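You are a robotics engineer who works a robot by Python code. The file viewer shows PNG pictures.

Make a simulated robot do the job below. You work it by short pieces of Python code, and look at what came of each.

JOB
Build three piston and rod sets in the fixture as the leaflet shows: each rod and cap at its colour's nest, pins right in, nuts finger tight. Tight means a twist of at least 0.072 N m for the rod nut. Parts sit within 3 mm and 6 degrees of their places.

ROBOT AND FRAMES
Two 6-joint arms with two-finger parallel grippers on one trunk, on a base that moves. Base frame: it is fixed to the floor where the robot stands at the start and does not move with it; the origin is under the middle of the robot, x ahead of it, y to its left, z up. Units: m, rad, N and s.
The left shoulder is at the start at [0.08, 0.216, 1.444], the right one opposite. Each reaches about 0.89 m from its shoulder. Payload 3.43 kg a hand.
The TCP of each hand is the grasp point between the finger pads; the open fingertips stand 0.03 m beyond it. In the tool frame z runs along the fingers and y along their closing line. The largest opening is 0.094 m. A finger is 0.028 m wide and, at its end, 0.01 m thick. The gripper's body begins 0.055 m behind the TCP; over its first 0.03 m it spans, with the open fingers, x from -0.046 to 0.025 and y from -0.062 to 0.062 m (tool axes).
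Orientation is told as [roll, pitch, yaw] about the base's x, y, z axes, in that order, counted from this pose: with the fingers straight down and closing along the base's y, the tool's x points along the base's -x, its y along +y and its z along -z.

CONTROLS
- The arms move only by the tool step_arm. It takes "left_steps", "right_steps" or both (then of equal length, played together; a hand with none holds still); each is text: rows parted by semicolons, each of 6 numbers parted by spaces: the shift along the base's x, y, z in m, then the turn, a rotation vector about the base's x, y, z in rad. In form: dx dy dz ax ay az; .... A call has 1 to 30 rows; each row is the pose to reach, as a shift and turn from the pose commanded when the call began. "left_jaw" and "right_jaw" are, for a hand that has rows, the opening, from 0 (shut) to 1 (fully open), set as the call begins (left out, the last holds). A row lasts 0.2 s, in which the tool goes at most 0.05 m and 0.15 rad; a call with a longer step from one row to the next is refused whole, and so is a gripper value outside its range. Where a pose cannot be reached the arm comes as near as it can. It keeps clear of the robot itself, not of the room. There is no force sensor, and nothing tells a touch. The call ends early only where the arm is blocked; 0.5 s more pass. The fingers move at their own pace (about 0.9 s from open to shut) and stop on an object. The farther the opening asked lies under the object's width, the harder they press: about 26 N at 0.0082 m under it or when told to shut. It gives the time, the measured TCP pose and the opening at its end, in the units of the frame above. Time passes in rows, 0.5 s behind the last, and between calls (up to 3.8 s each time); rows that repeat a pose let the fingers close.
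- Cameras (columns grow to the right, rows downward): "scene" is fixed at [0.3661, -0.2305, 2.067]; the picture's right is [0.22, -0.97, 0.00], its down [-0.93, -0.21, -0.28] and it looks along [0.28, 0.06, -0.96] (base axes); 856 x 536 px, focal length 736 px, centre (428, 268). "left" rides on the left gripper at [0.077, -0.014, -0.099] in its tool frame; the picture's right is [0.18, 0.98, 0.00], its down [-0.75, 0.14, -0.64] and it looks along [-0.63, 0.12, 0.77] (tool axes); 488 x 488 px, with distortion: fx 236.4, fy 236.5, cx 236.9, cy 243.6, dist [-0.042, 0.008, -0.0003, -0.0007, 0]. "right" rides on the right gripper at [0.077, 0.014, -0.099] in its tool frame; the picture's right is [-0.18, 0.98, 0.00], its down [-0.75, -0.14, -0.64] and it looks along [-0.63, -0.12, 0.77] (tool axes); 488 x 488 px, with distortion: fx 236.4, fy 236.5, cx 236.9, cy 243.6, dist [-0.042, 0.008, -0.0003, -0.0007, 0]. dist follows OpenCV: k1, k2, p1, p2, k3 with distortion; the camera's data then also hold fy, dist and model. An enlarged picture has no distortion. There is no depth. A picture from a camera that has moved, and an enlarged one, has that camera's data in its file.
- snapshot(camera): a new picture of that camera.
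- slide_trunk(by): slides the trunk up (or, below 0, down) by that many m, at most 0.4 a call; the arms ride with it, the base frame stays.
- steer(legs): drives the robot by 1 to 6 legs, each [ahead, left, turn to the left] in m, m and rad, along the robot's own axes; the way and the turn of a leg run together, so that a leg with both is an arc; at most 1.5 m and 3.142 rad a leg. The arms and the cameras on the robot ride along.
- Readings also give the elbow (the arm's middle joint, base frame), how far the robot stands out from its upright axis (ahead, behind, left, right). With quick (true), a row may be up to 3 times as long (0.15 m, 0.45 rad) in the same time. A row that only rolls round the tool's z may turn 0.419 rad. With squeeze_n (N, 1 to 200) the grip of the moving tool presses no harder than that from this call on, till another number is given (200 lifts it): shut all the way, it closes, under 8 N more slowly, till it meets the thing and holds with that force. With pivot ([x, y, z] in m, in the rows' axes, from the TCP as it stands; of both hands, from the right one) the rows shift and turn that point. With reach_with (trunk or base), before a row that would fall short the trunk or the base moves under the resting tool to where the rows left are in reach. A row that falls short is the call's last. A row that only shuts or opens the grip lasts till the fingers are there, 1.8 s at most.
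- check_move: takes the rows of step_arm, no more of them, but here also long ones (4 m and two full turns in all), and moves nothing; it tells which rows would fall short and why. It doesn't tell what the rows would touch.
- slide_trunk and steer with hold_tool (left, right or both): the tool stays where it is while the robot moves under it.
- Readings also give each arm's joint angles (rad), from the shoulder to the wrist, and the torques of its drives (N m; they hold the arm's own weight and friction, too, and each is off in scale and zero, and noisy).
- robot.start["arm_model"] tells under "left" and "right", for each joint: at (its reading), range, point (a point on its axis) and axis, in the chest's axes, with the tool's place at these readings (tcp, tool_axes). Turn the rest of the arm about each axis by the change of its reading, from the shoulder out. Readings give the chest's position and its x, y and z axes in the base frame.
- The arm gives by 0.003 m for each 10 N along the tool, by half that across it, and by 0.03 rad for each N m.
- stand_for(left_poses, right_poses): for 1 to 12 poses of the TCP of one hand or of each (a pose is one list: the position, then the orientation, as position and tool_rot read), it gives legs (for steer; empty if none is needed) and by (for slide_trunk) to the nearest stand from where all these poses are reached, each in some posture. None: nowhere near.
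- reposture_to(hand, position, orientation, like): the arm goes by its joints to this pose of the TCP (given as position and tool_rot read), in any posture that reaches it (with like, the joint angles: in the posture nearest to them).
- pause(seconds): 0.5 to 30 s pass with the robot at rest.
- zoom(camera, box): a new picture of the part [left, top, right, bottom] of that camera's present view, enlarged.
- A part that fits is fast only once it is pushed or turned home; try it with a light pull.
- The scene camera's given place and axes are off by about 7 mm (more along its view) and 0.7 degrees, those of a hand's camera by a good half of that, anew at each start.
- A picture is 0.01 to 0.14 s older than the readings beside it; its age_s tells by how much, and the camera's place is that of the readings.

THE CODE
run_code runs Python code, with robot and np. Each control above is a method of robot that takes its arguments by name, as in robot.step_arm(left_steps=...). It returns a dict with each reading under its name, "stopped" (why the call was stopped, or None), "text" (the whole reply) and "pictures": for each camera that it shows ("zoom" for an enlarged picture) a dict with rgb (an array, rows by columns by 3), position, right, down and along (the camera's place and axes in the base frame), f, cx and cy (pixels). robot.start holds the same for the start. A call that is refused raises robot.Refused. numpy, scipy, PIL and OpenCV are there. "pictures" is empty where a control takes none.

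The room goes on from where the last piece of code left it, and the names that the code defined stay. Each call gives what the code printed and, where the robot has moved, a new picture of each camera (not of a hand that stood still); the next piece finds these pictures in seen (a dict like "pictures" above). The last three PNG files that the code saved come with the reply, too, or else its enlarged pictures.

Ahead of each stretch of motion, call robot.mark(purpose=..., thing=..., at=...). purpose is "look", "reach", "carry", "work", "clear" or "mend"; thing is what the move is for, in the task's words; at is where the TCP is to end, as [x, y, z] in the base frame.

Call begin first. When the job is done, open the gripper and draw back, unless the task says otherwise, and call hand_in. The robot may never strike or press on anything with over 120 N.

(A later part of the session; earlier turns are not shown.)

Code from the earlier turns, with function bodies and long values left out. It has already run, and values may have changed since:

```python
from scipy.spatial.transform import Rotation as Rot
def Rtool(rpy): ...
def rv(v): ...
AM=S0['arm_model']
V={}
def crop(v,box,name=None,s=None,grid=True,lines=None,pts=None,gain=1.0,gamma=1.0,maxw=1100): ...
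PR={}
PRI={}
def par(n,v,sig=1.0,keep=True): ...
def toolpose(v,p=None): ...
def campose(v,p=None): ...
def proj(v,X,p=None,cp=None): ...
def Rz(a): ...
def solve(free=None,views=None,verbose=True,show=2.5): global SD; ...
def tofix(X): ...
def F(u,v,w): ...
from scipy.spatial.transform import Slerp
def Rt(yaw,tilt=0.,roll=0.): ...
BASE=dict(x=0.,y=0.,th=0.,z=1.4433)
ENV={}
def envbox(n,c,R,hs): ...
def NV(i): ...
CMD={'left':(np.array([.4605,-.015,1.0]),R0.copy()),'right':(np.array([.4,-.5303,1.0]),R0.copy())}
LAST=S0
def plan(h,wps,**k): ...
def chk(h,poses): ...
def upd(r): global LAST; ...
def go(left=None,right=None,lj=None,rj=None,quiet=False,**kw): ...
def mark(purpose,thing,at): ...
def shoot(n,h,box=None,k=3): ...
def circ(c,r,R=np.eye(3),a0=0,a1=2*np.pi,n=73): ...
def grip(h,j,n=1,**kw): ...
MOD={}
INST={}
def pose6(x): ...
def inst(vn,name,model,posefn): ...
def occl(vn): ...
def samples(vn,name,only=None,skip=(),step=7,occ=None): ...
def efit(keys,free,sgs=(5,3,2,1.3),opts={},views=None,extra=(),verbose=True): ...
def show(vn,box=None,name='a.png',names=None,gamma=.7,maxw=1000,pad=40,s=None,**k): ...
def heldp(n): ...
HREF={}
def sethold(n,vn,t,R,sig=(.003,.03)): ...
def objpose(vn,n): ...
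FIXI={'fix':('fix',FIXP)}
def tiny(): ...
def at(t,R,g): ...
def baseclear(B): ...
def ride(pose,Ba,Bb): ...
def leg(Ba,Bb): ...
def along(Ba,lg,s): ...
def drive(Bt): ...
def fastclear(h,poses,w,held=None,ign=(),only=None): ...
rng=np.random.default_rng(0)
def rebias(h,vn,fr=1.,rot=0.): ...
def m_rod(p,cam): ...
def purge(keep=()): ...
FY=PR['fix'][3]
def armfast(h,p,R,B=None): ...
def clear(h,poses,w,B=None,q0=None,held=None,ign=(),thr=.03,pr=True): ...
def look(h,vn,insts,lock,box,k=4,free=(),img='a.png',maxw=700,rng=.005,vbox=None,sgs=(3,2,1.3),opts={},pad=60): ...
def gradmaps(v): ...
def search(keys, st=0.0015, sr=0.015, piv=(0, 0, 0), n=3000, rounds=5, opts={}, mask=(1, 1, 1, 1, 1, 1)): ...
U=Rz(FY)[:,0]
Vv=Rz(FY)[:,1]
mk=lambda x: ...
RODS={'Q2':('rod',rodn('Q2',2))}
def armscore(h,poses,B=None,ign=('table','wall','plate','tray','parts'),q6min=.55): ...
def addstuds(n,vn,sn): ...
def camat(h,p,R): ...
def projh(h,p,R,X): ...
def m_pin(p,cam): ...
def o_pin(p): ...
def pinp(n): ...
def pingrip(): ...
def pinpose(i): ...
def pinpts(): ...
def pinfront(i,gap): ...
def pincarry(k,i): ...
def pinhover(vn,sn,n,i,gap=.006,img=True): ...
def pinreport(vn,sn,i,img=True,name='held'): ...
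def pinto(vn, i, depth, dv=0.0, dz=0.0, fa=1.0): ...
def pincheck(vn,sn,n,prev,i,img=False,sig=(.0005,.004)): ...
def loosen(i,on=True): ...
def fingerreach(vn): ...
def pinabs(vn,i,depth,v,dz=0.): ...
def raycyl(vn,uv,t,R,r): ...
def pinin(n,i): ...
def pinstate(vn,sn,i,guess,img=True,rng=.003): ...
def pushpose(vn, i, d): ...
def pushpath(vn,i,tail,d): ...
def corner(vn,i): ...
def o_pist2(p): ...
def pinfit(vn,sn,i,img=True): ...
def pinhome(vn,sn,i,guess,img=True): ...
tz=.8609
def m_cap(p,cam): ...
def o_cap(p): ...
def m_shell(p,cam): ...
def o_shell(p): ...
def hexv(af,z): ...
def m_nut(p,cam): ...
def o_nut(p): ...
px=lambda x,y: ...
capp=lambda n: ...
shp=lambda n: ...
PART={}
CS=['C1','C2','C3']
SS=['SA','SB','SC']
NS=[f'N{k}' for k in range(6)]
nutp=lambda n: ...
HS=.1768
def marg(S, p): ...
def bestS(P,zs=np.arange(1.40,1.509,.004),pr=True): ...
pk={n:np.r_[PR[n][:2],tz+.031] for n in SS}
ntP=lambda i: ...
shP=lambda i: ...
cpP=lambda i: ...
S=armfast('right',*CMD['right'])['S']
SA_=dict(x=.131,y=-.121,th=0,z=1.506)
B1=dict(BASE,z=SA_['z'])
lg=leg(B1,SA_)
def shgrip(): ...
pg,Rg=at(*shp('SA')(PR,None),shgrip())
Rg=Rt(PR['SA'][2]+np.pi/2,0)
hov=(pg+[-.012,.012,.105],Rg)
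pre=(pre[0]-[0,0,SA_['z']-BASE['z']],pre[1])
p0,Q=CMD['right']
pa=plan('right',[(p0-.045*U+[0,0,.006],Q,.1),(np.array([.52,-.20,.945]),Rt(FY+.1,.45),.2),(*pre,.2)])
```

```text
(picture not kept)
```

```python
mark('clear','pin in nest 3',pa[-1][0]); go(right=pa,rj=.36)
def trunk(z):
    z0=LAST['chest position'][2]; r=robot.slide_trunk(by=float(z-z0)); upd(r); z1=r['chest position'][2]; print(r['stopped'],z1,r['time_s'])
    for h in CMD: CMD[h]=(CMD[h][0]+[0,0,z1-z0],CMD[h][1])
    BASE['z']=z1
mark('reach','shell',hov[0]); trunk(SA_['z']); drive(SA_)
print(LAST['text'])
```

```text
right t 160.5 stop None pos [0.5324, -0.2794, 0.934] err mm [ 1.  -0.5 -0.4] rot mrad [-4. -2.  3.] w 0.034 chest [-0.0457, 0.0793, 1.4441]
None 1.5065 161.8
None {'x': 0.1318, 'y': -0.122, 'th': -0.004, 'z': 1.5065} [0.1275, -0.1191, 1.5055] 164.1
left t 164.1 stop None pos [0.4534, 0.3099, 1.2308] err mm [-6.4  4.5 -1.7] rot mrad [ 1. -3. -4.] w 0.0338 chest [0.1275, -0.1191, 1.5055]
right t 164.1 stop None pos [0.7056, -0.4775, 0.9978] err mm [-2.3  3.3  1. ] rot mrad [-2. -2.  6.] w 0.034 chest [0.1275, -0.1191, 1.5055]
time_s: 164.1
left_position: [0.4534, 0.3099, 1.2308]
left_tool_rot: [0.008, -1.349, -0.426]
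left_width: 0.0338
left_joint angles: [1.365, -0.068, 0.0, 2.19, 1.484, -1.862, -1.058]
left_joint torques: [0.69, 8.24, 0.81, 5.79, 1.03, 0.77, -0.1]
left_elbow: [0.2106, 0.1058, 1.1436]
right_position: [0.7056, -0.4775, 0.9978]
right_tool_rot: [-0.003, -0.001, 0.428]
right_width: 0.034
right_joint angles: [0.274, 0.473, 0.0, 1.22, 0.0, -1.689, -0.705]
right_joint torques: [0.11, 11.39, 0.11, 8.53, 0.13, -0.01, 0.03]
right_elbow: [0.3987, -0.3915, 1.1994]
trunk travel left (down, up): [-0.837, 0.003]
robot x, y, heading: [0.1318, -0.122, -0.004]
stands out: [0.626, 0.403, 0.577, 0.409]
chest position: [0.1275, -0.1191, 1.5055]
chest axes: [[1.0, -0.0015, 0.0012], [0.0015, 1.0, -0.0015], [-0.0012, 0.0015, 1.0]]
at 164 s; pictures: scene, right, left
```

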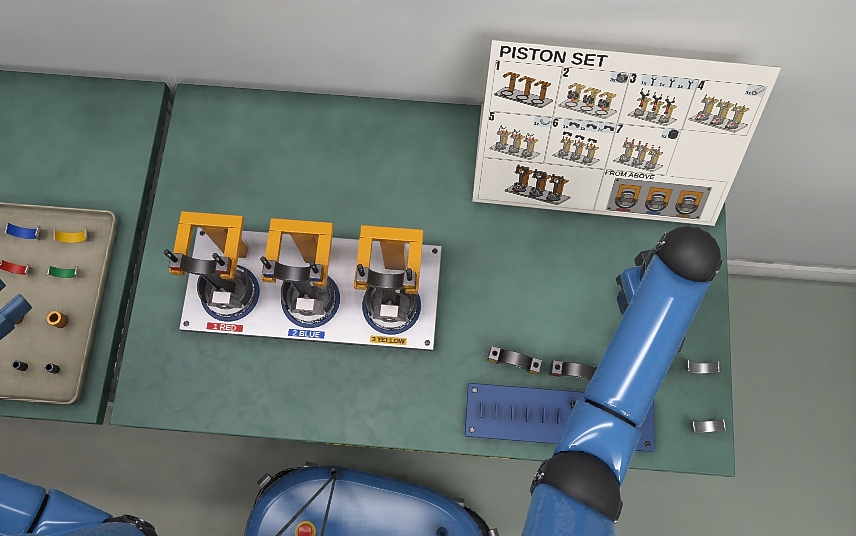

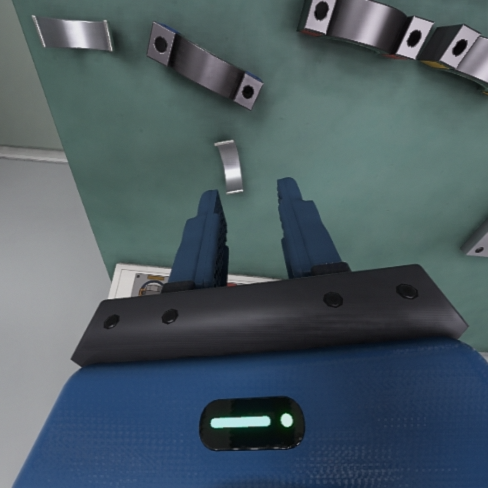

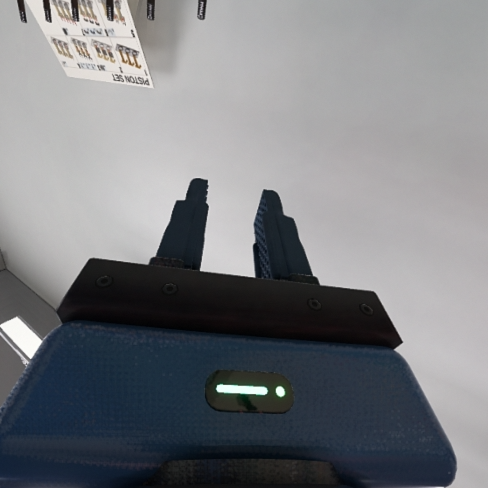

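```python
BASE.update(x=.1275,y=-.1191,th=.0,z=1.5055)
CMD['left']=(np.array(LAST['left_position']),Rtool(LAST['left_tool_rot']))
I={n:PART[n] for n in('SA','SB','C1','C2','C3')}
look('right','r45',I,'C2',[20,0,488,210],k=4,rng=.006,maxw=1000)
rebias('right','r45',fr=1,rot=.7)
pa=plan('right',[(pg+[0,0,.035],Rg,.15),(pg+[0,0,.008],Rg,.07)]); chk('right',pa+[(pg,Rg)]); print(armfast('right',pg,Rg)); clear('right',pa+[(pg,Rg)],.034)
```

```text
r45 camera-derived tcp err [-2.3  3.7  1.2] [-4.4 -3.3  7.6]
lock (np.float64(1.953359289716888), array([ 0.0005, -0.0015,  0.    ]), 0)
('r45', 'SA') 155 med 1.01; ('r45', 'SB') 218 med 0.29; ('r45', 'C1') 293 med 0.45; ('r45', 'C2') 393 med 0.8; ('r45', 'C3') 202 med 0.64; 
true tcp err [-3.3  4.8  2. ] [-2.5 -7.3  5.6]
a.png origin 31 -45 scale 0.5092
every row is in reach
{'S': array([ 0.2072, -0.3348,  1.5055]), 'E': array([ 0.4474, -0.4072,  1.2414]), 'W': array([ 0.7205, -0.4895,  1.0971]), 'fd': array([ 0.8986, -0.2709, -0.3452]), 'q2': np.float64(0.6577895868561415), 'q4': np.float64(0.5605942924982964), 'q6': np.float64(1.218383879354438), 'reach': np.float64(0.009966154232899593)}
right ik err 0.0 q end [ 0.29  0.66  0.56  0.   -1.22 -0.72] max dq 0.15 lim margin [1.57 1.51 0.53 2.86 0.33 2.28]
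   finger-table 1@7, finger-SA 7@7
at 164 s; pictures: scene, a.png
```

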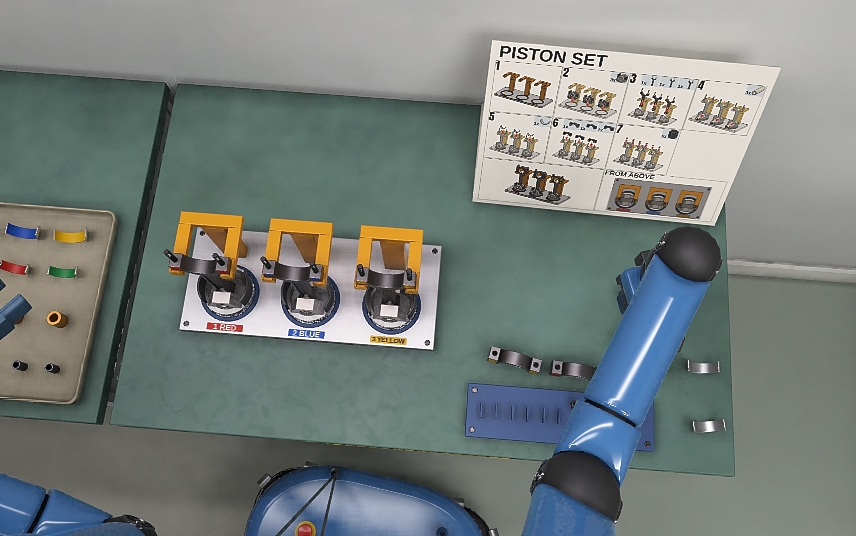

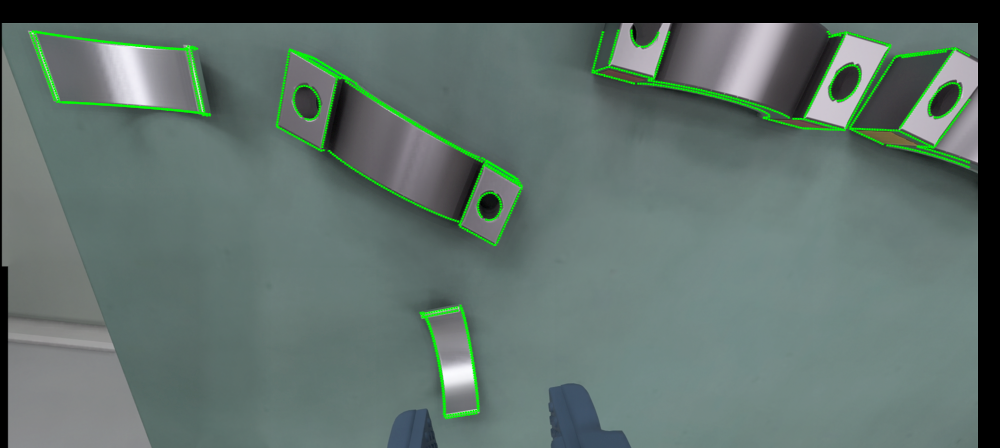

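```python
mark('reach','shell',pg); go(right=pa)
look('right','r46',I,'SA',[60,0,420,260],k=5,rng=.004,maxw=900)
```

```text
right t 166.0 stop None pos [0.7237, -0.4937, 0.8989] err mm [ 3.2 -4.2 -1.2] rot mrad [0. 2. 1.] w 0.034 chest [0.1281, -0.1233, 1.5053]
r46 camera-derived tcp err [ 2.7 -2.7 -1.8] [0.7 2.2 2.7]
lock (np.float64(2.1580950598532027), array([ 0.   , -0.001,  0.   ]), 0)
('r46', 'SA') 304 med 0.36; ('r46', 'C2') 274 med 0.36; 
true tcp err [ 2.4 -1.8 -1.4] [-0.7 -0.1  0.1]
a.png origin 421 -45 scale 0.5298
at 166 s; pictures: scene, right, a.png
```

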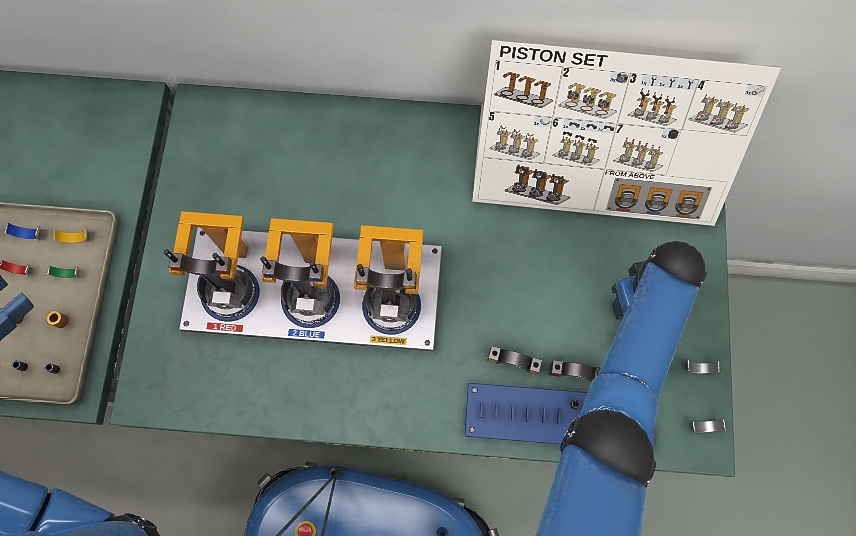

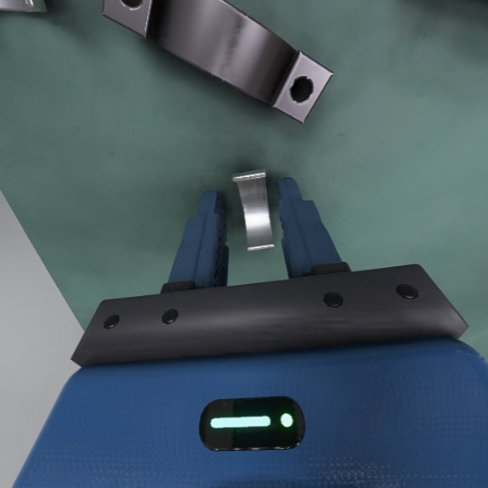

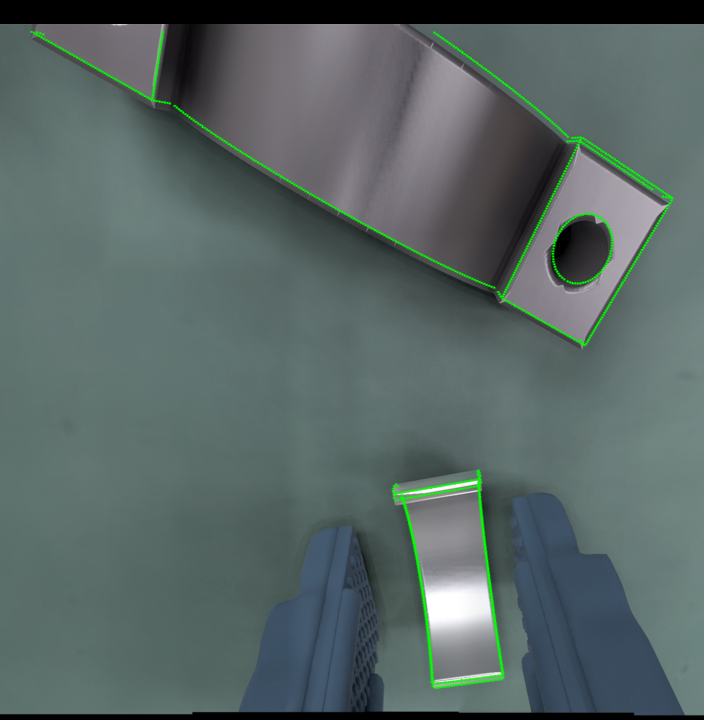

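```python
def vsearch(vn,names,st=.0015,sr=.003,n=3000,rounds=6,opts={}):
    # best pose error of a hand view, by edge score of several instances at once
    v=V[vn]; gradmaps(v); o,Rc=campose(v); tt,_=toolpose(vn); D=[]; oc=occl(vn)
    for name in names:
        s=samples(vn,name,step=10,occ=oc,**opts.get(name,{}))
        if s is None or len(s['i'])<5: continue
        m,pf=INST[vn][name]; t,R=pf(PR,v); A=np.vstack(list(MOD[m](PR,(o-t)@R).values())); D.append(((A[s['i']]*(1-s['f'])+A[s['i']+1]*s['f'])@R.T+t-tt,s['t'][:,::-1]*[1,-1]))
    mu=np.zeros(6); C=np.diag(np.array([st]*3+[sr]*3)**2); best=(-1,mu)
    for r in range(rounds):
        x=rng.multivariate_normal(mu,C,n); x[0]=best[1]; Rs=Rot.from_rotvec(x[:,3:]).as_matrix(); sc=-.01*((x[:,3:]/sr)**2).sum(1)
        for X,nn in D:
            u=proj(v,np.einsum('nji,nkj->nki',Rs,X[None]-x[:,None,:3])+tt,cp=(o,Rc)).astype(int); ux=u[...,0].clip(0,v['gx'].shape[1]-1); uy=u[...,1].clip(0,v['gx'].shape[0]-1)
            gx=v['gx'][uy,ux].astype(np.float32); gy=v['gy'][uy,ux].astype(np.float32)
            sc=sc+np.sqrt(np.clip(np.abs(gx*nn[:,0]+gy*nn[:,1])-2*np.abs(gx*nn[:,1]-gy*nn[:,0]),0,6)).mean(1)/len(D)
        k=np.argsort(-sc)[:25]; best=(sc[k[0]],x[k[0]]); mu=x[k[:8]].mean(0); C=np.cov(x[k].T)*1.2+np.diag(np.array([.0001]*3+[.0003]*3)**2)
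    PR['v_'+vn]=PR['v_'+vn]+best[1]; return best
def tcperr(h,vn):
    t,R=toolpose(vn); c=V[vn]['cmd'][h]; print('true tcp err',((t-c[0])*1000).round(1),(Rot.from_matrix(R@c[1].T).as_rotvec()*1000).round(1))
def intool(vn,n):
    tt,RR=toolpose(vn); t,R=objpose(vn,n); return (t-tt)@RR,RR.T@R
PR['v_r46']=np.zeros(6); b=vsearch('r46',['SA','C2']); print(b[0],b[1]*1000); tcperr('right','r46')
efit([('r46','SA'),('r46','C2')],['v_r46'],sgs=(2,1.3)); tcperr('right','r46'); print(intool('r46','SA')[0]*1000)
show('r46',[1100,800,1480,1300],'a.png',s=1.8); show('r46',[1250,150,1750,680],'b.png',s=1.2)
```

```text
2.130591470745226 [-1.0605  0.6611  0.8868  1.0929 -1.5088 -3.9587]
true tcp err [ 1.7 -2.  -0.9] [ 1.7  0.6 -1.3]
('r46', 'SA') 296 med 0.6; ('r46', 'C2') 440 med 0.81; 
true tcp err [ 1.7 -2.  -0.6] [-2.7 -1.8 -2.4]
[ 0.6358  2.5919 13.7108]
a.png origin 1100 800 scale 1.8
b.png origin 1250 150 scale 1.2
at 166 s; pictures: a.png, b.png
```

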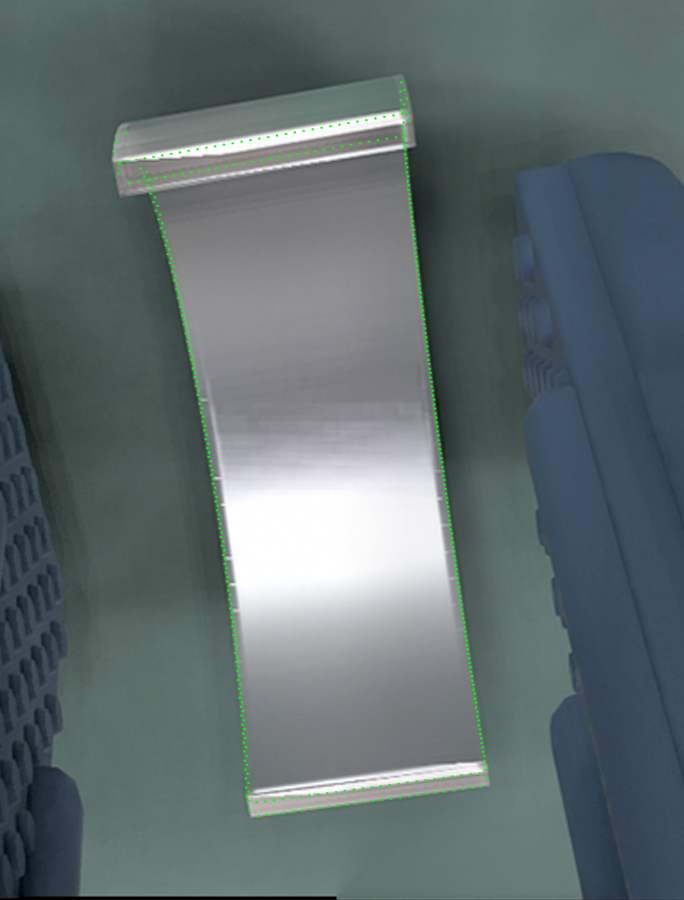

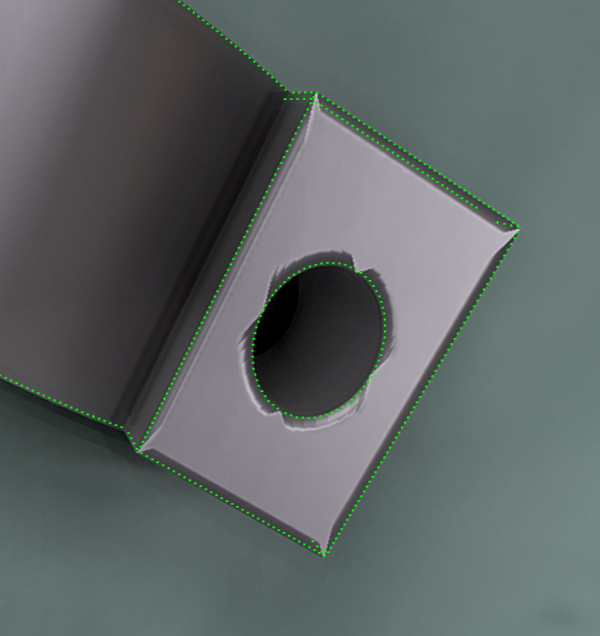

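```python
PR['shd'][1]=.0019; PRI['shd']=(PR['shd'].copy(),np.array([.0002,.0002,.0002,.02]))
rebias('right','r46',fr=1,rot=0)
pa=plan('right',[(pg,Rg,.03)],smooth=.2); mark('reach','shell',pg); go(right=pa)
grip('right',0)
def shoot2(vn,h,box,k,insts):
    shoot(vn,h,box,k); INST[vn]=dict(insts); purge()
shoot2('r47','right',[150,40,360,275],6,{n:PART[n] for n in('SA','C2')})
b=vsearch('r47',['C2'],sr=.002); efit([('r47','C2')],['v_r47'],sgs=(2,1.3)); tcperr('right','r47')
t,R=objpose('r47','SA'); sethold('hsA','r47',t,R,(.002,.03)); inst('r47','held','shell',heldp('hsA')); INST['r47'].pop('SA')
s,t,R=search([('r47','held')],.001,.01); sethold('hsA','r47',t,R,(.001,.02)); efit([('r47','held')],['hsA'],sgs=(2,1.3)); a,Q=intool('r47','held'); print(a*1000,Q.round(3),SD['hsA']*1000)
show('r47',[1250,1000,1750,1620],'a.png',s=1.4)
```

```text
right t 167.6 stop None pos [0.722, -0.4887, 0.8897] err mm [ 1.5  0.8 -2.4] rot mrad [0. 2. 1.] w 0.034 chest [0.128, -0.1231, 1.5053]
right t 168.4 stop None pos [0.7215, -0.49, 0.8903] err mm [ 1.  -0.5 -1.8] rot mrad [0. 2. 1.] w 0.0165 chest [0.1279, -0.1231, 1.5053]
r47 camera-derived tcp err [ 0.3  0.6 -2.1] [0.7 0.9 1.2]
('r47', 'C2') 423 med 0.41; 
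true tcp err [-0.6  1.8 -1.8] [1.2 0.5 0.7]
('r47', 'C2') 423 med 0.41; ('r47', 'held') 100 med 0.28; 
[ 0.6583 -0.045   4.3937] [[ 0.008 -1.    -0.004]
 [-1.    -0.008  0.009]
 [-0.009  0.004 -1.   ]] [0.2879 0.15   0.4523 7.4136 6.3037 6.6977]
a.png origin 1250 1000 scale 1.4
at 168 s; pictures: scene, right, a.png
```

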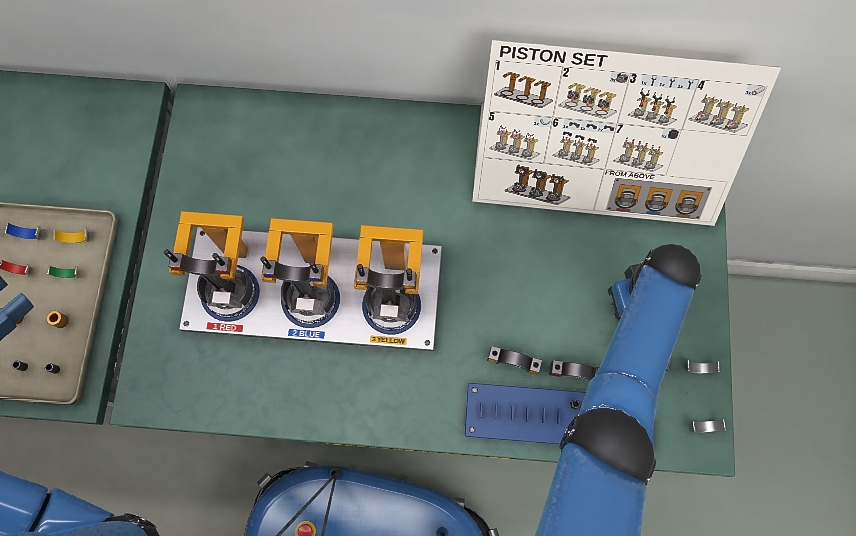

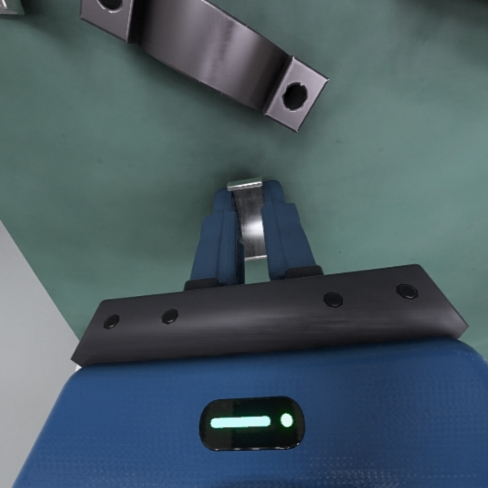

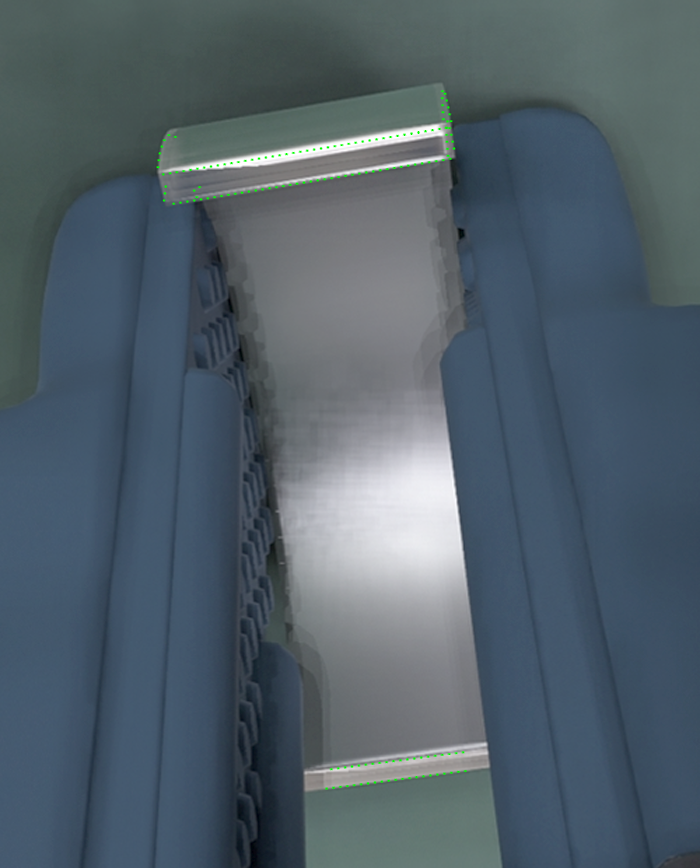

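```python
def tiltR(R,p,a,B=None):
    # lean the tool by a (fingers outwards) in the arm's vertical plane through p
    B=B or BASE; S=np.array([B['x'],B['y'],0])+Rz(B['th'])@[.0797,-.2157,0]; d=p-S; d[2]=0; d/=np.linalg.norm(d)
    return rv(a*np.cross(d,[0,0,1]))@R
def wristfix(pa,lim=1.96):
    # add just enough lean (smoothed) to keep the wrist inside its range; ends stay as they are
    need=[]
    for p,R in pa:
        a=0
        while armfast('right',p,tiltR(R,p,a))['q6']>lim and a<.8: a+=.01
        need.append(a)
    need=np.array(need); n=len(need); k=np.arange(n); env=np.max(need[None,:]*np.exp(-((k[:,None]-k[None,:])/2.6)**2),axis=1)
    env=np.minimum(env,np.minimum((n-1-k)*.07,(k+1)*.07)); return [(p,tiltR(R,p,a)) for (p,R),a in zip(pa,env)],env
def heldpts(n,hn,step=1):
    X=np.vstack(list(MOD[n](PR,np.array([1.,1,1])).values()))[::step]; a,Q=pose6(PR[hn]); return X@(Q@HREF[hn]).T+a
def relgrip(hn):
    a,Q=pose6(PR[hn]); Q=Q@HREF[hn]; return -Q.T@a,Q.T
def seat(i): t,R=RODS[f'Q{i}'][1](PR,None); return t+R@[0,0,PR['rd'][0]],R
for i in(1,2,3): t,R=seat(i); print(i,((tofix(t)-[0,NV(i),0])*1000).round(1),(Rot.from_matrix(Rz(FY).T@R).as_rotvec()*1000).round(1))
def maxstep(h,pa):
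    P=[CMD[h]]+list(pa); return round(max(np.linalg.norm(a[0]-b[0]) for a,b in zip(P[:-1],P[1:])),3),round(max(Rot.from_matrix(a[1]@b[1].T).magnitude() for a,b in zip(P[:-1],P[1:])),3)
def shcarry(n,hn,i,up=.012):
    ENV.pop(n,None); p0,Q=CMD['right']; t,_=seat(i); g=relgrip(hn); Rl=Rt(FY+np.pi/2,0); ph=at(t+[0,0,up],Rl@g[1].T,g)[0]
    Rm=lambda f:Slerp([0,1],Rot.from_matrix([Q,Rl]))(f).as_matrix()
    wp=[(p0+[0,0,.045],Q,.12),(F(-.075,-.27,.145),Rm(.8),.22,.6)]
    wp+=[(ph-.07*U-(.035 if i<3 else .02)*Vv+[0,0,.018],Rl,.22),(ph-.035*U+[0,0,.02],Rl,.14),(ph+[0,0,.017],Rl,.08),(ph,Rl,.05)]
    pa,env=wristfix(plan('right',wp,smooth=.45)); print(env.round(2),maxstep('right',pa)); clear('right',pa,.017,held=heldpts('shell',hn),thr=.015); chk('right',pa); return pa
pa=shcarry('SA','hsA',1); tiny()
```

```text
1 [ -0.1   0.3 176.8] [0.  0.  1.8]
2 [ -0.6  -0.4 176.8] [0.  0.  5.9]
3 [ -0.3   0.6 176.8] [ 0.   0.  -2.2]
[0.   0.   0.   0.   0.   0.   0.   0.   0.   0.   0.   0.01 0.01 0.02 0.02 0.02 0.02 0.01 0.01 0.   0.   0.   0.   0.   0.   0.   0.  ] (np.float64(0.044), 0.12)
right ik err 0.0 q end [-0.9   0.96  0.56  0.   -1.52 -0.81] max dq 0.17 lim margin [0.93 1.21 0.52 2.86 0.05 1.8 ]
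   finger-Q1a -3@24, held-Q1a -2@24, held-Q1t1 5@23, held-Q1t-1 5@23, finger-table 7@0, held-table 7@0, held-armL1 13@26, finger-armL1 13@26, finger-Q1t-1 14@21, held-armR1 14@26, finger-Q1t1 14@23
every row is in reach
at 168 s; pictures: scene, t.png
```

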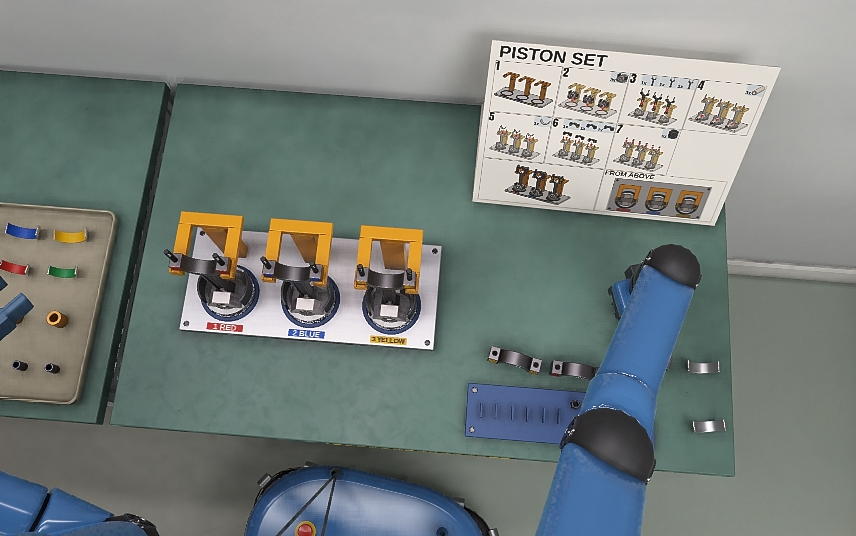

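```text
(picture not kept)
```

```python
CMD['right']=(CMD['right'][0]+[0,.0003,-.001],CMD['right'][1])
def shcarry(n,hn,i,up=.018):
    ENV.pop(n,None); p0,Q=CMD['right']; t,_=seat(i); g=relgrip(hn); Rl=Rt(FY+np.pi/2,0); ph=at(t+[0,0,up],Rl@g[1].T,g)[0]
    Rm=lambda f:Slerp([0,1],Rot.from_matrix([Q,Rl]))(f).as_matrix()
    wp=[(p0+[0,0,.045],Q,.12),(F(-.075,-.27,.145),Rm(.8),.22,.6)]
    wp+=[(ph-.07*U-(.035 if i<3 else .02)*Vv+[0,0,.012],Rl,.22),(ph-.035*U+[0,0,.013],Rl,.14),(ph+[0,0,.010],Rl,.08),(ph,Rl,.05)]
    pa,env=wristfix(plan('right',wp,smooth=.45)); print(env.round(2),maxstep('right',pa)); clear('right',pa,.017,held=heldpts('shell',hn),thr=.015); chk('right',pa); return pa
pa=shcarry('SA','hsA',1)
mark('carry','shell to the red rod',pa[-1][0]); go(right=pa)
shoot2('r48','right',[60,0,440,275],5,dict(FIXI,**RODS,held=('shell',heldp('hsA'))))
b=vsearch('r48',['Q1','Q2','fix']); print(b[0]); efit([('r48',n) for n in('Q1','Q2','fix')],['v_r48'],sgs=(2,1.3)); tcperr('right','r48')
show('r48',None,'a.png',maxw=1200)
```

```text
[0.   0.   0.   0.   0.   0.   0.   0.   0.   0.   0.   0.01 0.01 0.02 0.02 0.02 0.02 0.01 0.01 0.   0.   0.   0.   0.   0.   0.  ] (np.float64(0.044), 0.121)
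right ik err 0.0 q end [-0.9   0.95  0.59  0.   -1.54 -0.81] max dq 0.17 lim margin [0.93 1.21 0.56 2.86 0.05 1.8 ]
   held-Q1a -2@25, finger-Q1a -2@24, held-Q1t1 5@23, held-Q1t-1 5@23, finger-table 6@0, held-table 7@0, finger-Q1t-1 13@21, finger-Q1t1 14@22
every row is in reach
right t 173.9 stop None pos [0.6016, 0.1607, 1.0743] err mm [ 1.1 -0.4  0.1] rot mrad [-2. -3. -1.] w 0.0165 chest [0.1278, -0.123, 1.5053]
r48 camera-derived tcp err [-0.3 -0.9 -1.8] [-2.2 -3.  -0.5]
1.9622200410364752
('r48', 'Q1') 245 med 1.34; ('r48', 'Q2') 2 med 0.41; ('r48', 'fix') 1248 med 0.49; 
true tcp err [ 0.6 -2.8 -0.8] [-1.  -1.2 -1.9]
a.png origin 230 -23 scale 0.6746
at 174 s; pictures: scene, right, a.png
```

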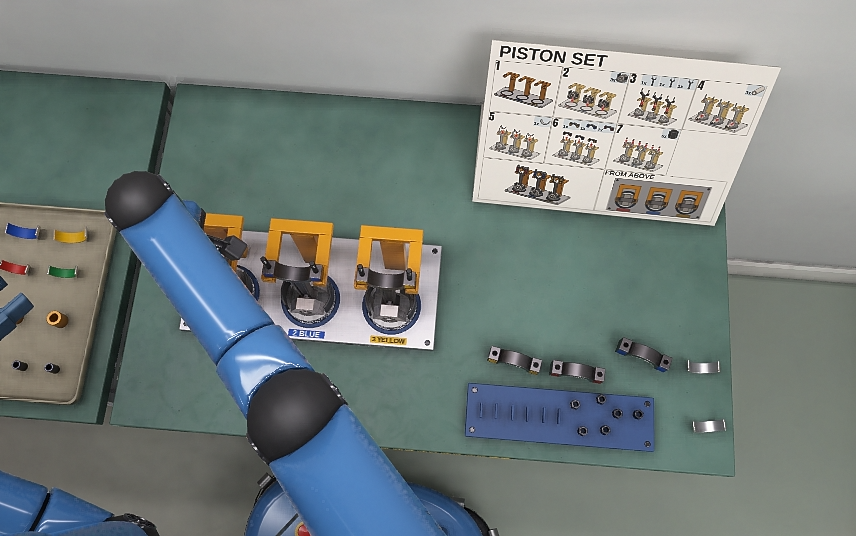

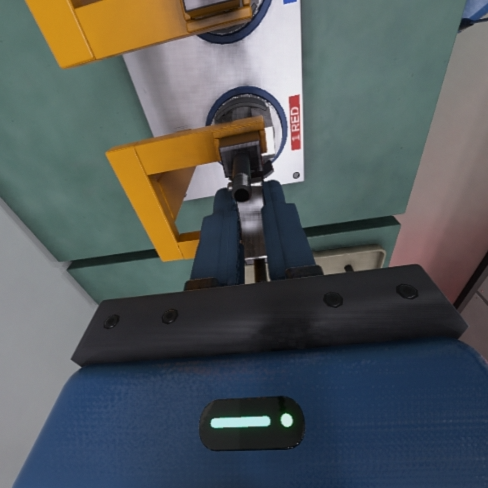

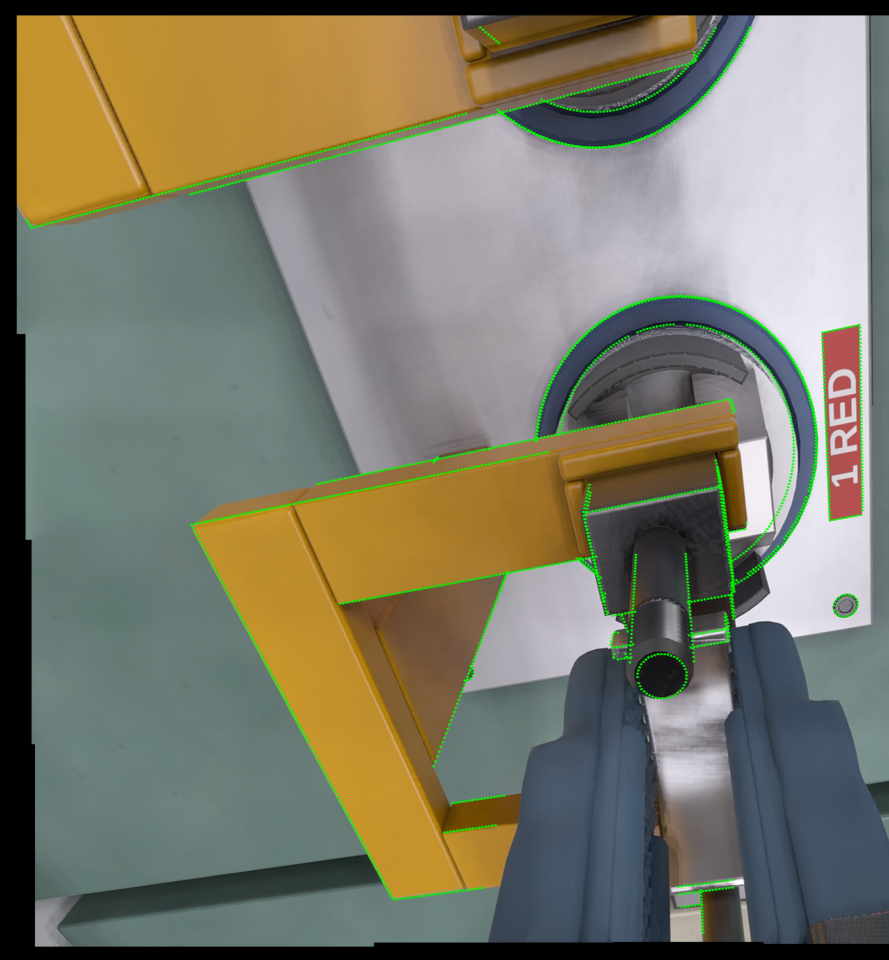

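```python
print({k:(PR[k]*1000).round(2) for k in('Q1','Q2','Q3')},PRI['Q1'][1])
def shoff(vn,i,hn,img=True):
    for j in(i,): PRI[f'Q{j}']=(PR[f'Q{j}'].copy(),PRI[f'Q{j}'][1])
    efit([(vn,n) for n in(f'Q{i}','fix','held')],['v_'+vn,f'Q{i}',hn],sgs=(2.5,1.5,1.2)); tcperr('right',vn)
    t,R=objpose(vn,'held'); ts,Rs=seat(i); print('shell vs seat',((t-ts)@Rs*1000).round(2),(Rot.from_matrix(Rs.T@R).as_rotvec()*1000).round(0),'rod',(PR[f'Q{i}']*1000).round(2),'hold',(PR[hn]*1000).round(2))
    if img: show(vn,[950,620,1450,1370],'a.png',s=1.3)
shoff('r48',1,'hsA')
```

```text
{'Q1': array([-0.06,  0.28,  0.  ,  0.  ,  0.  ,  1.8 ]), 'Q2': array([-0.59, -0.39,  0.  ,  0.  ,  0.  ,  5.91]), 'Q3': array([-0.3 ,  0.57,  0.  ,  0.  ,  0.  , -2.15])} [0.001  0.001  0.0003 0.001  0.002  0.015 ]
('r48', 'Q2') 2 med 1.91; ('r48', 'Q1') 248 med 0.71; ('r48', 'fix') 1249 med 0.47; ('r48', 'held') 68 med 0.44; 
true tcp err [ 0.5 -2.8 -0.7] [-0.9 -2.1 -2.1]
shell vs seat [ 0.1  -2.94 17.5 ] [-5.  4. -3.] rod [-0.21  0.43 -0.18 -0.06  1.29 -3.44] hold [  0.63   0.05   4.37 -16.27  -2.25  -4.4 ]
a.png origin 950 620 scale 1.3
at 174 s; pictures: a.png
```

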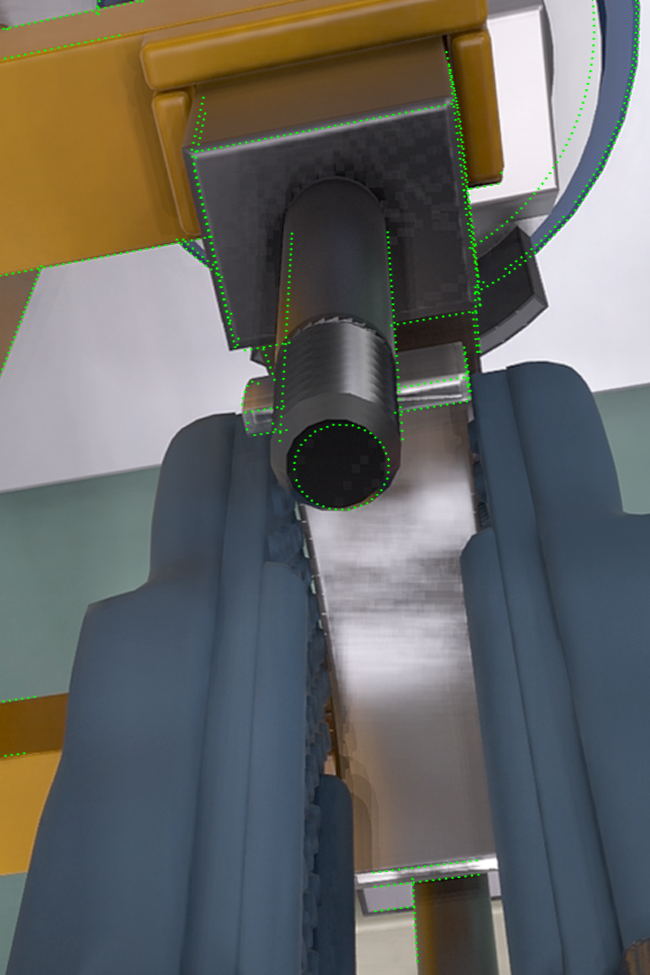

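```python
def shdown(vn,i,up=.0052):
    ts,Rs=seat(i); t,R=objpose(vn,'held'); p,Q=V[vn]['cmd']['right']; d=ts+[0,0,up]-t; print('move',(d@Rs*1000).round(1))
    return plan('right',[(p+[d[0],d[1],.4*d[2]],Q,.03),(p+d,Q,.025)],smooth=.2)
pa=shdown('r48',1); mark('carry','shell to the red rod',pa[-1][0]); go(right=pa)
def shlook(vn,i,hn,img=True):
    shoot2(vn,'right',[60,0,380,275],5,dict(FIXI,**{f'Q{i}':RODS[f'Q{i}']},held=('shell',heldp(hn))))
    b=vsearch(vn,[f'Q{i}','fix']); efit([(vn,n) for n in(f'Q{i}','fix')],['v_'+vn],sgs=(2,),verbose=False); shoff(vn,i,hn,img)
shlook('r49',1,'hsA')
```

```text
move [ -0.1   2.9 -12.3]
right t 175.1 stop None pos [0.6002, 0.1635, 1.0635] err mm [ 0.2 -0.5  1.6] rot mrad [ 0. -3. -1.] w 0.0165 chest [0.1289, -0.1232, 1.5067]
r49 camera-derived tcp err [ 0.2 -0.7  1.1] [ 0.2 -1.7  1.3]
('r49', 'Q1') 249 med 0.7; ('r49', 'fix') 1291 med 0.45; ('r49', 'held') 64 med 0.4; 
true tcp err [ 0.7 -2.7  1.5] [ 1.4 -2.1 -1.9]
shell vs seat [ 0.16 -0.31  7.61] [-1.  4. -4.] rod [-0.1   0.75 -0.44  0.27  3.64 -4.77] hold [  0.64  -0.02   4.4  -19.16  -4.21  -1.45]
a.png origin 950 620 scale 1.3
at 175 s; pictures: scene, right, a.png
```

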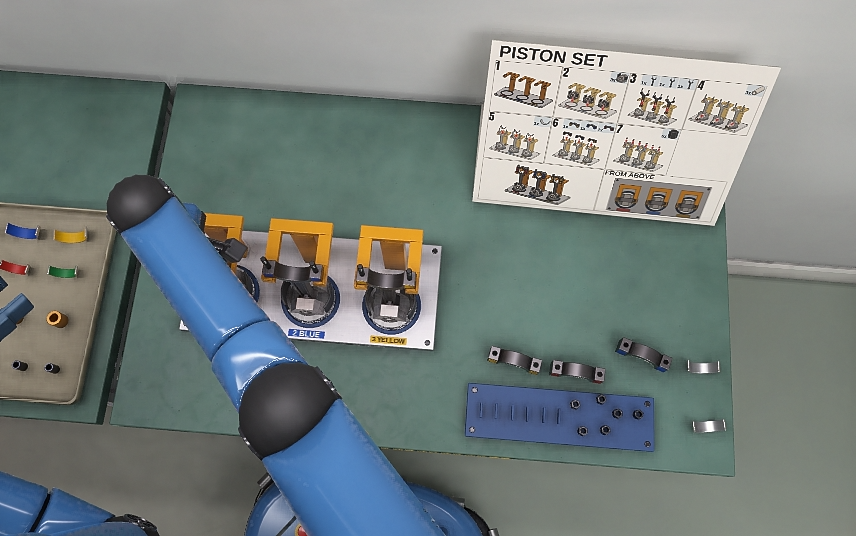

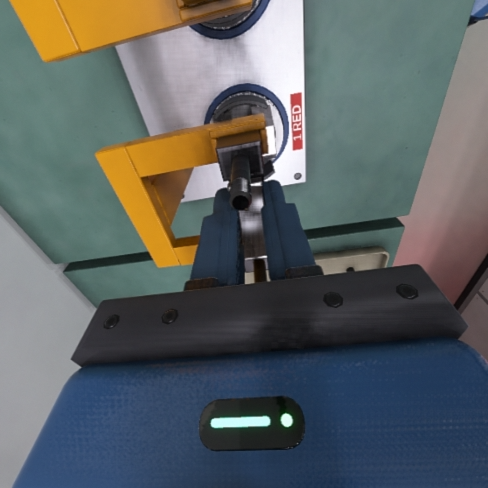

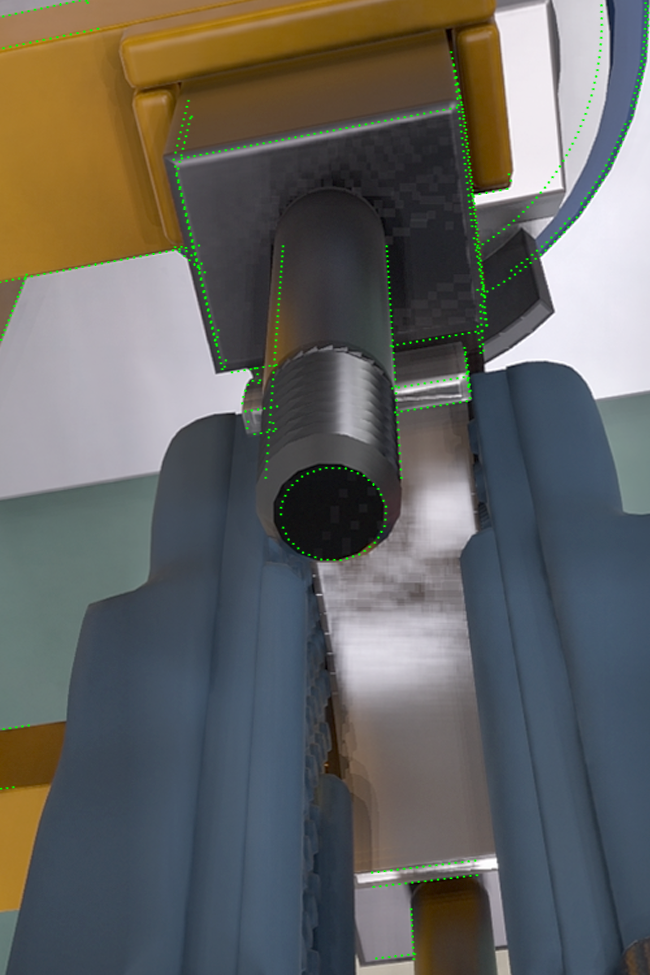

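```python
p,Q=CMD['right']; g=p+[0,0,-.003]+.0002*Vv
mark('carry','shell to the red rod',g); go(right=[(g,Q)])
mark('clear','shell in the red rod',g); grip('right',.33)
_m_rod=m_rod
par('rtip',[.00305,.0012],[.0003,.0005],keep=False)
def m_rod2(p,cam):
    C=_m_rod(p,cam); sy,sr,sz=p['rst']; L=p['rd'][0]
    for s in(1,-1):
        C[f'stop{s}']=circ([0,s*sy,sz],p['rtip'][0],n=17)
    return C
MOD['rod']=m_rod2; PR['rst'][1]=.00405; PRI['rst']=(PR['rst'].copy(),np.array([.0001,.0003,.0005]))
PR['Q1']=np.array([0,.0003,0,0,0,0.]); PRI['Q1']=(PR['Q1'].copy(),np.array([.001,.001,.0002,.001,.002,.015]))
def inrod(n,i):
    def f(p,v):
        t,R=RODS[f'Q{i}'][1](p,v); x=p[n]; return t+R@(np.array([0,0,p['rd'][0]-.0003])+x[:3]),R@rv(x[3:])
    return f
par('sh1',np.zeros(6),[.002,.0003,.0005,.05,.005,.03],keep=False)
shoot2('r50','right',[60,0,380,275],6,dict(FIXI,Q1=RODS['Q1'],sh=('shell',inrod('sh1',1))))
b=vsearch('r50',['Q1','fix']); efit([(vn,n) for n in('Q1','fix') for vn in('r48','r49','r50')],['v_r48','v_r49','v_r50','Q1','rst','rtip'],sgs=(3,2,1.3)); tcperr('right','r50'); print(PR['rst'],PR['rtip'],PR['Q1']*1000)
show('r50',[1150,780,1750,1650],'a.png',s=1.2); crop('r50',[1150,780,1750,1650],'b.png',s=1.2,gamma=.7)
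```

```text
right t 175.6 stop None pos [0.6002, 0.1635, 1.0635] err mm [ 0.2 -0.7  4.6] rot mrad [ 3. -2.  1.] w 0.0165 chest [0.127, -0.1232, 1.5061]
right t 176.6 stop None pos [0.6004, 0.1641, 1.0586] err mm [ 0.4 -0.1 -0.3] rot mrad [-1. -2.  3.] w 0.0318 chest [0.1292, -0.1217, 1.5049]
r50 camera-derived tcp err [-1.3 -0.3 -0.7] [ 0.3 -2.6  1.6]
('r48', 'Q2') 2 med 2.65; ('r48', 'held') 68 med 0.41; ('r49', 'held') 64 med 0.4; ('r48', 'Q1') 268 med 1.29; ('r49', 'Q1') 283 med 1.05; ('r50', 'Q1') 619 med 1.16; ('r48', 'fix') 1245 med 0.46; ('r49', 'fix') 1290 med 0.48; ('r50', 'fix') 1533 med 0.72; 
true tcp err [ 1.2 -2.1 -0.1] [ 2.3  0.5 -0.8]
[0.0339 0.004  0.186 ] [0.003  0.0012] [-0.2501  0.0538  0.9664 -0.199   1.1013  2.5251]
a.png origin 1150 780 scale 1.2
b.png origin 1150 780 scale 1.2
at 177 s; pictures: scene, right, a.png, b.png
```

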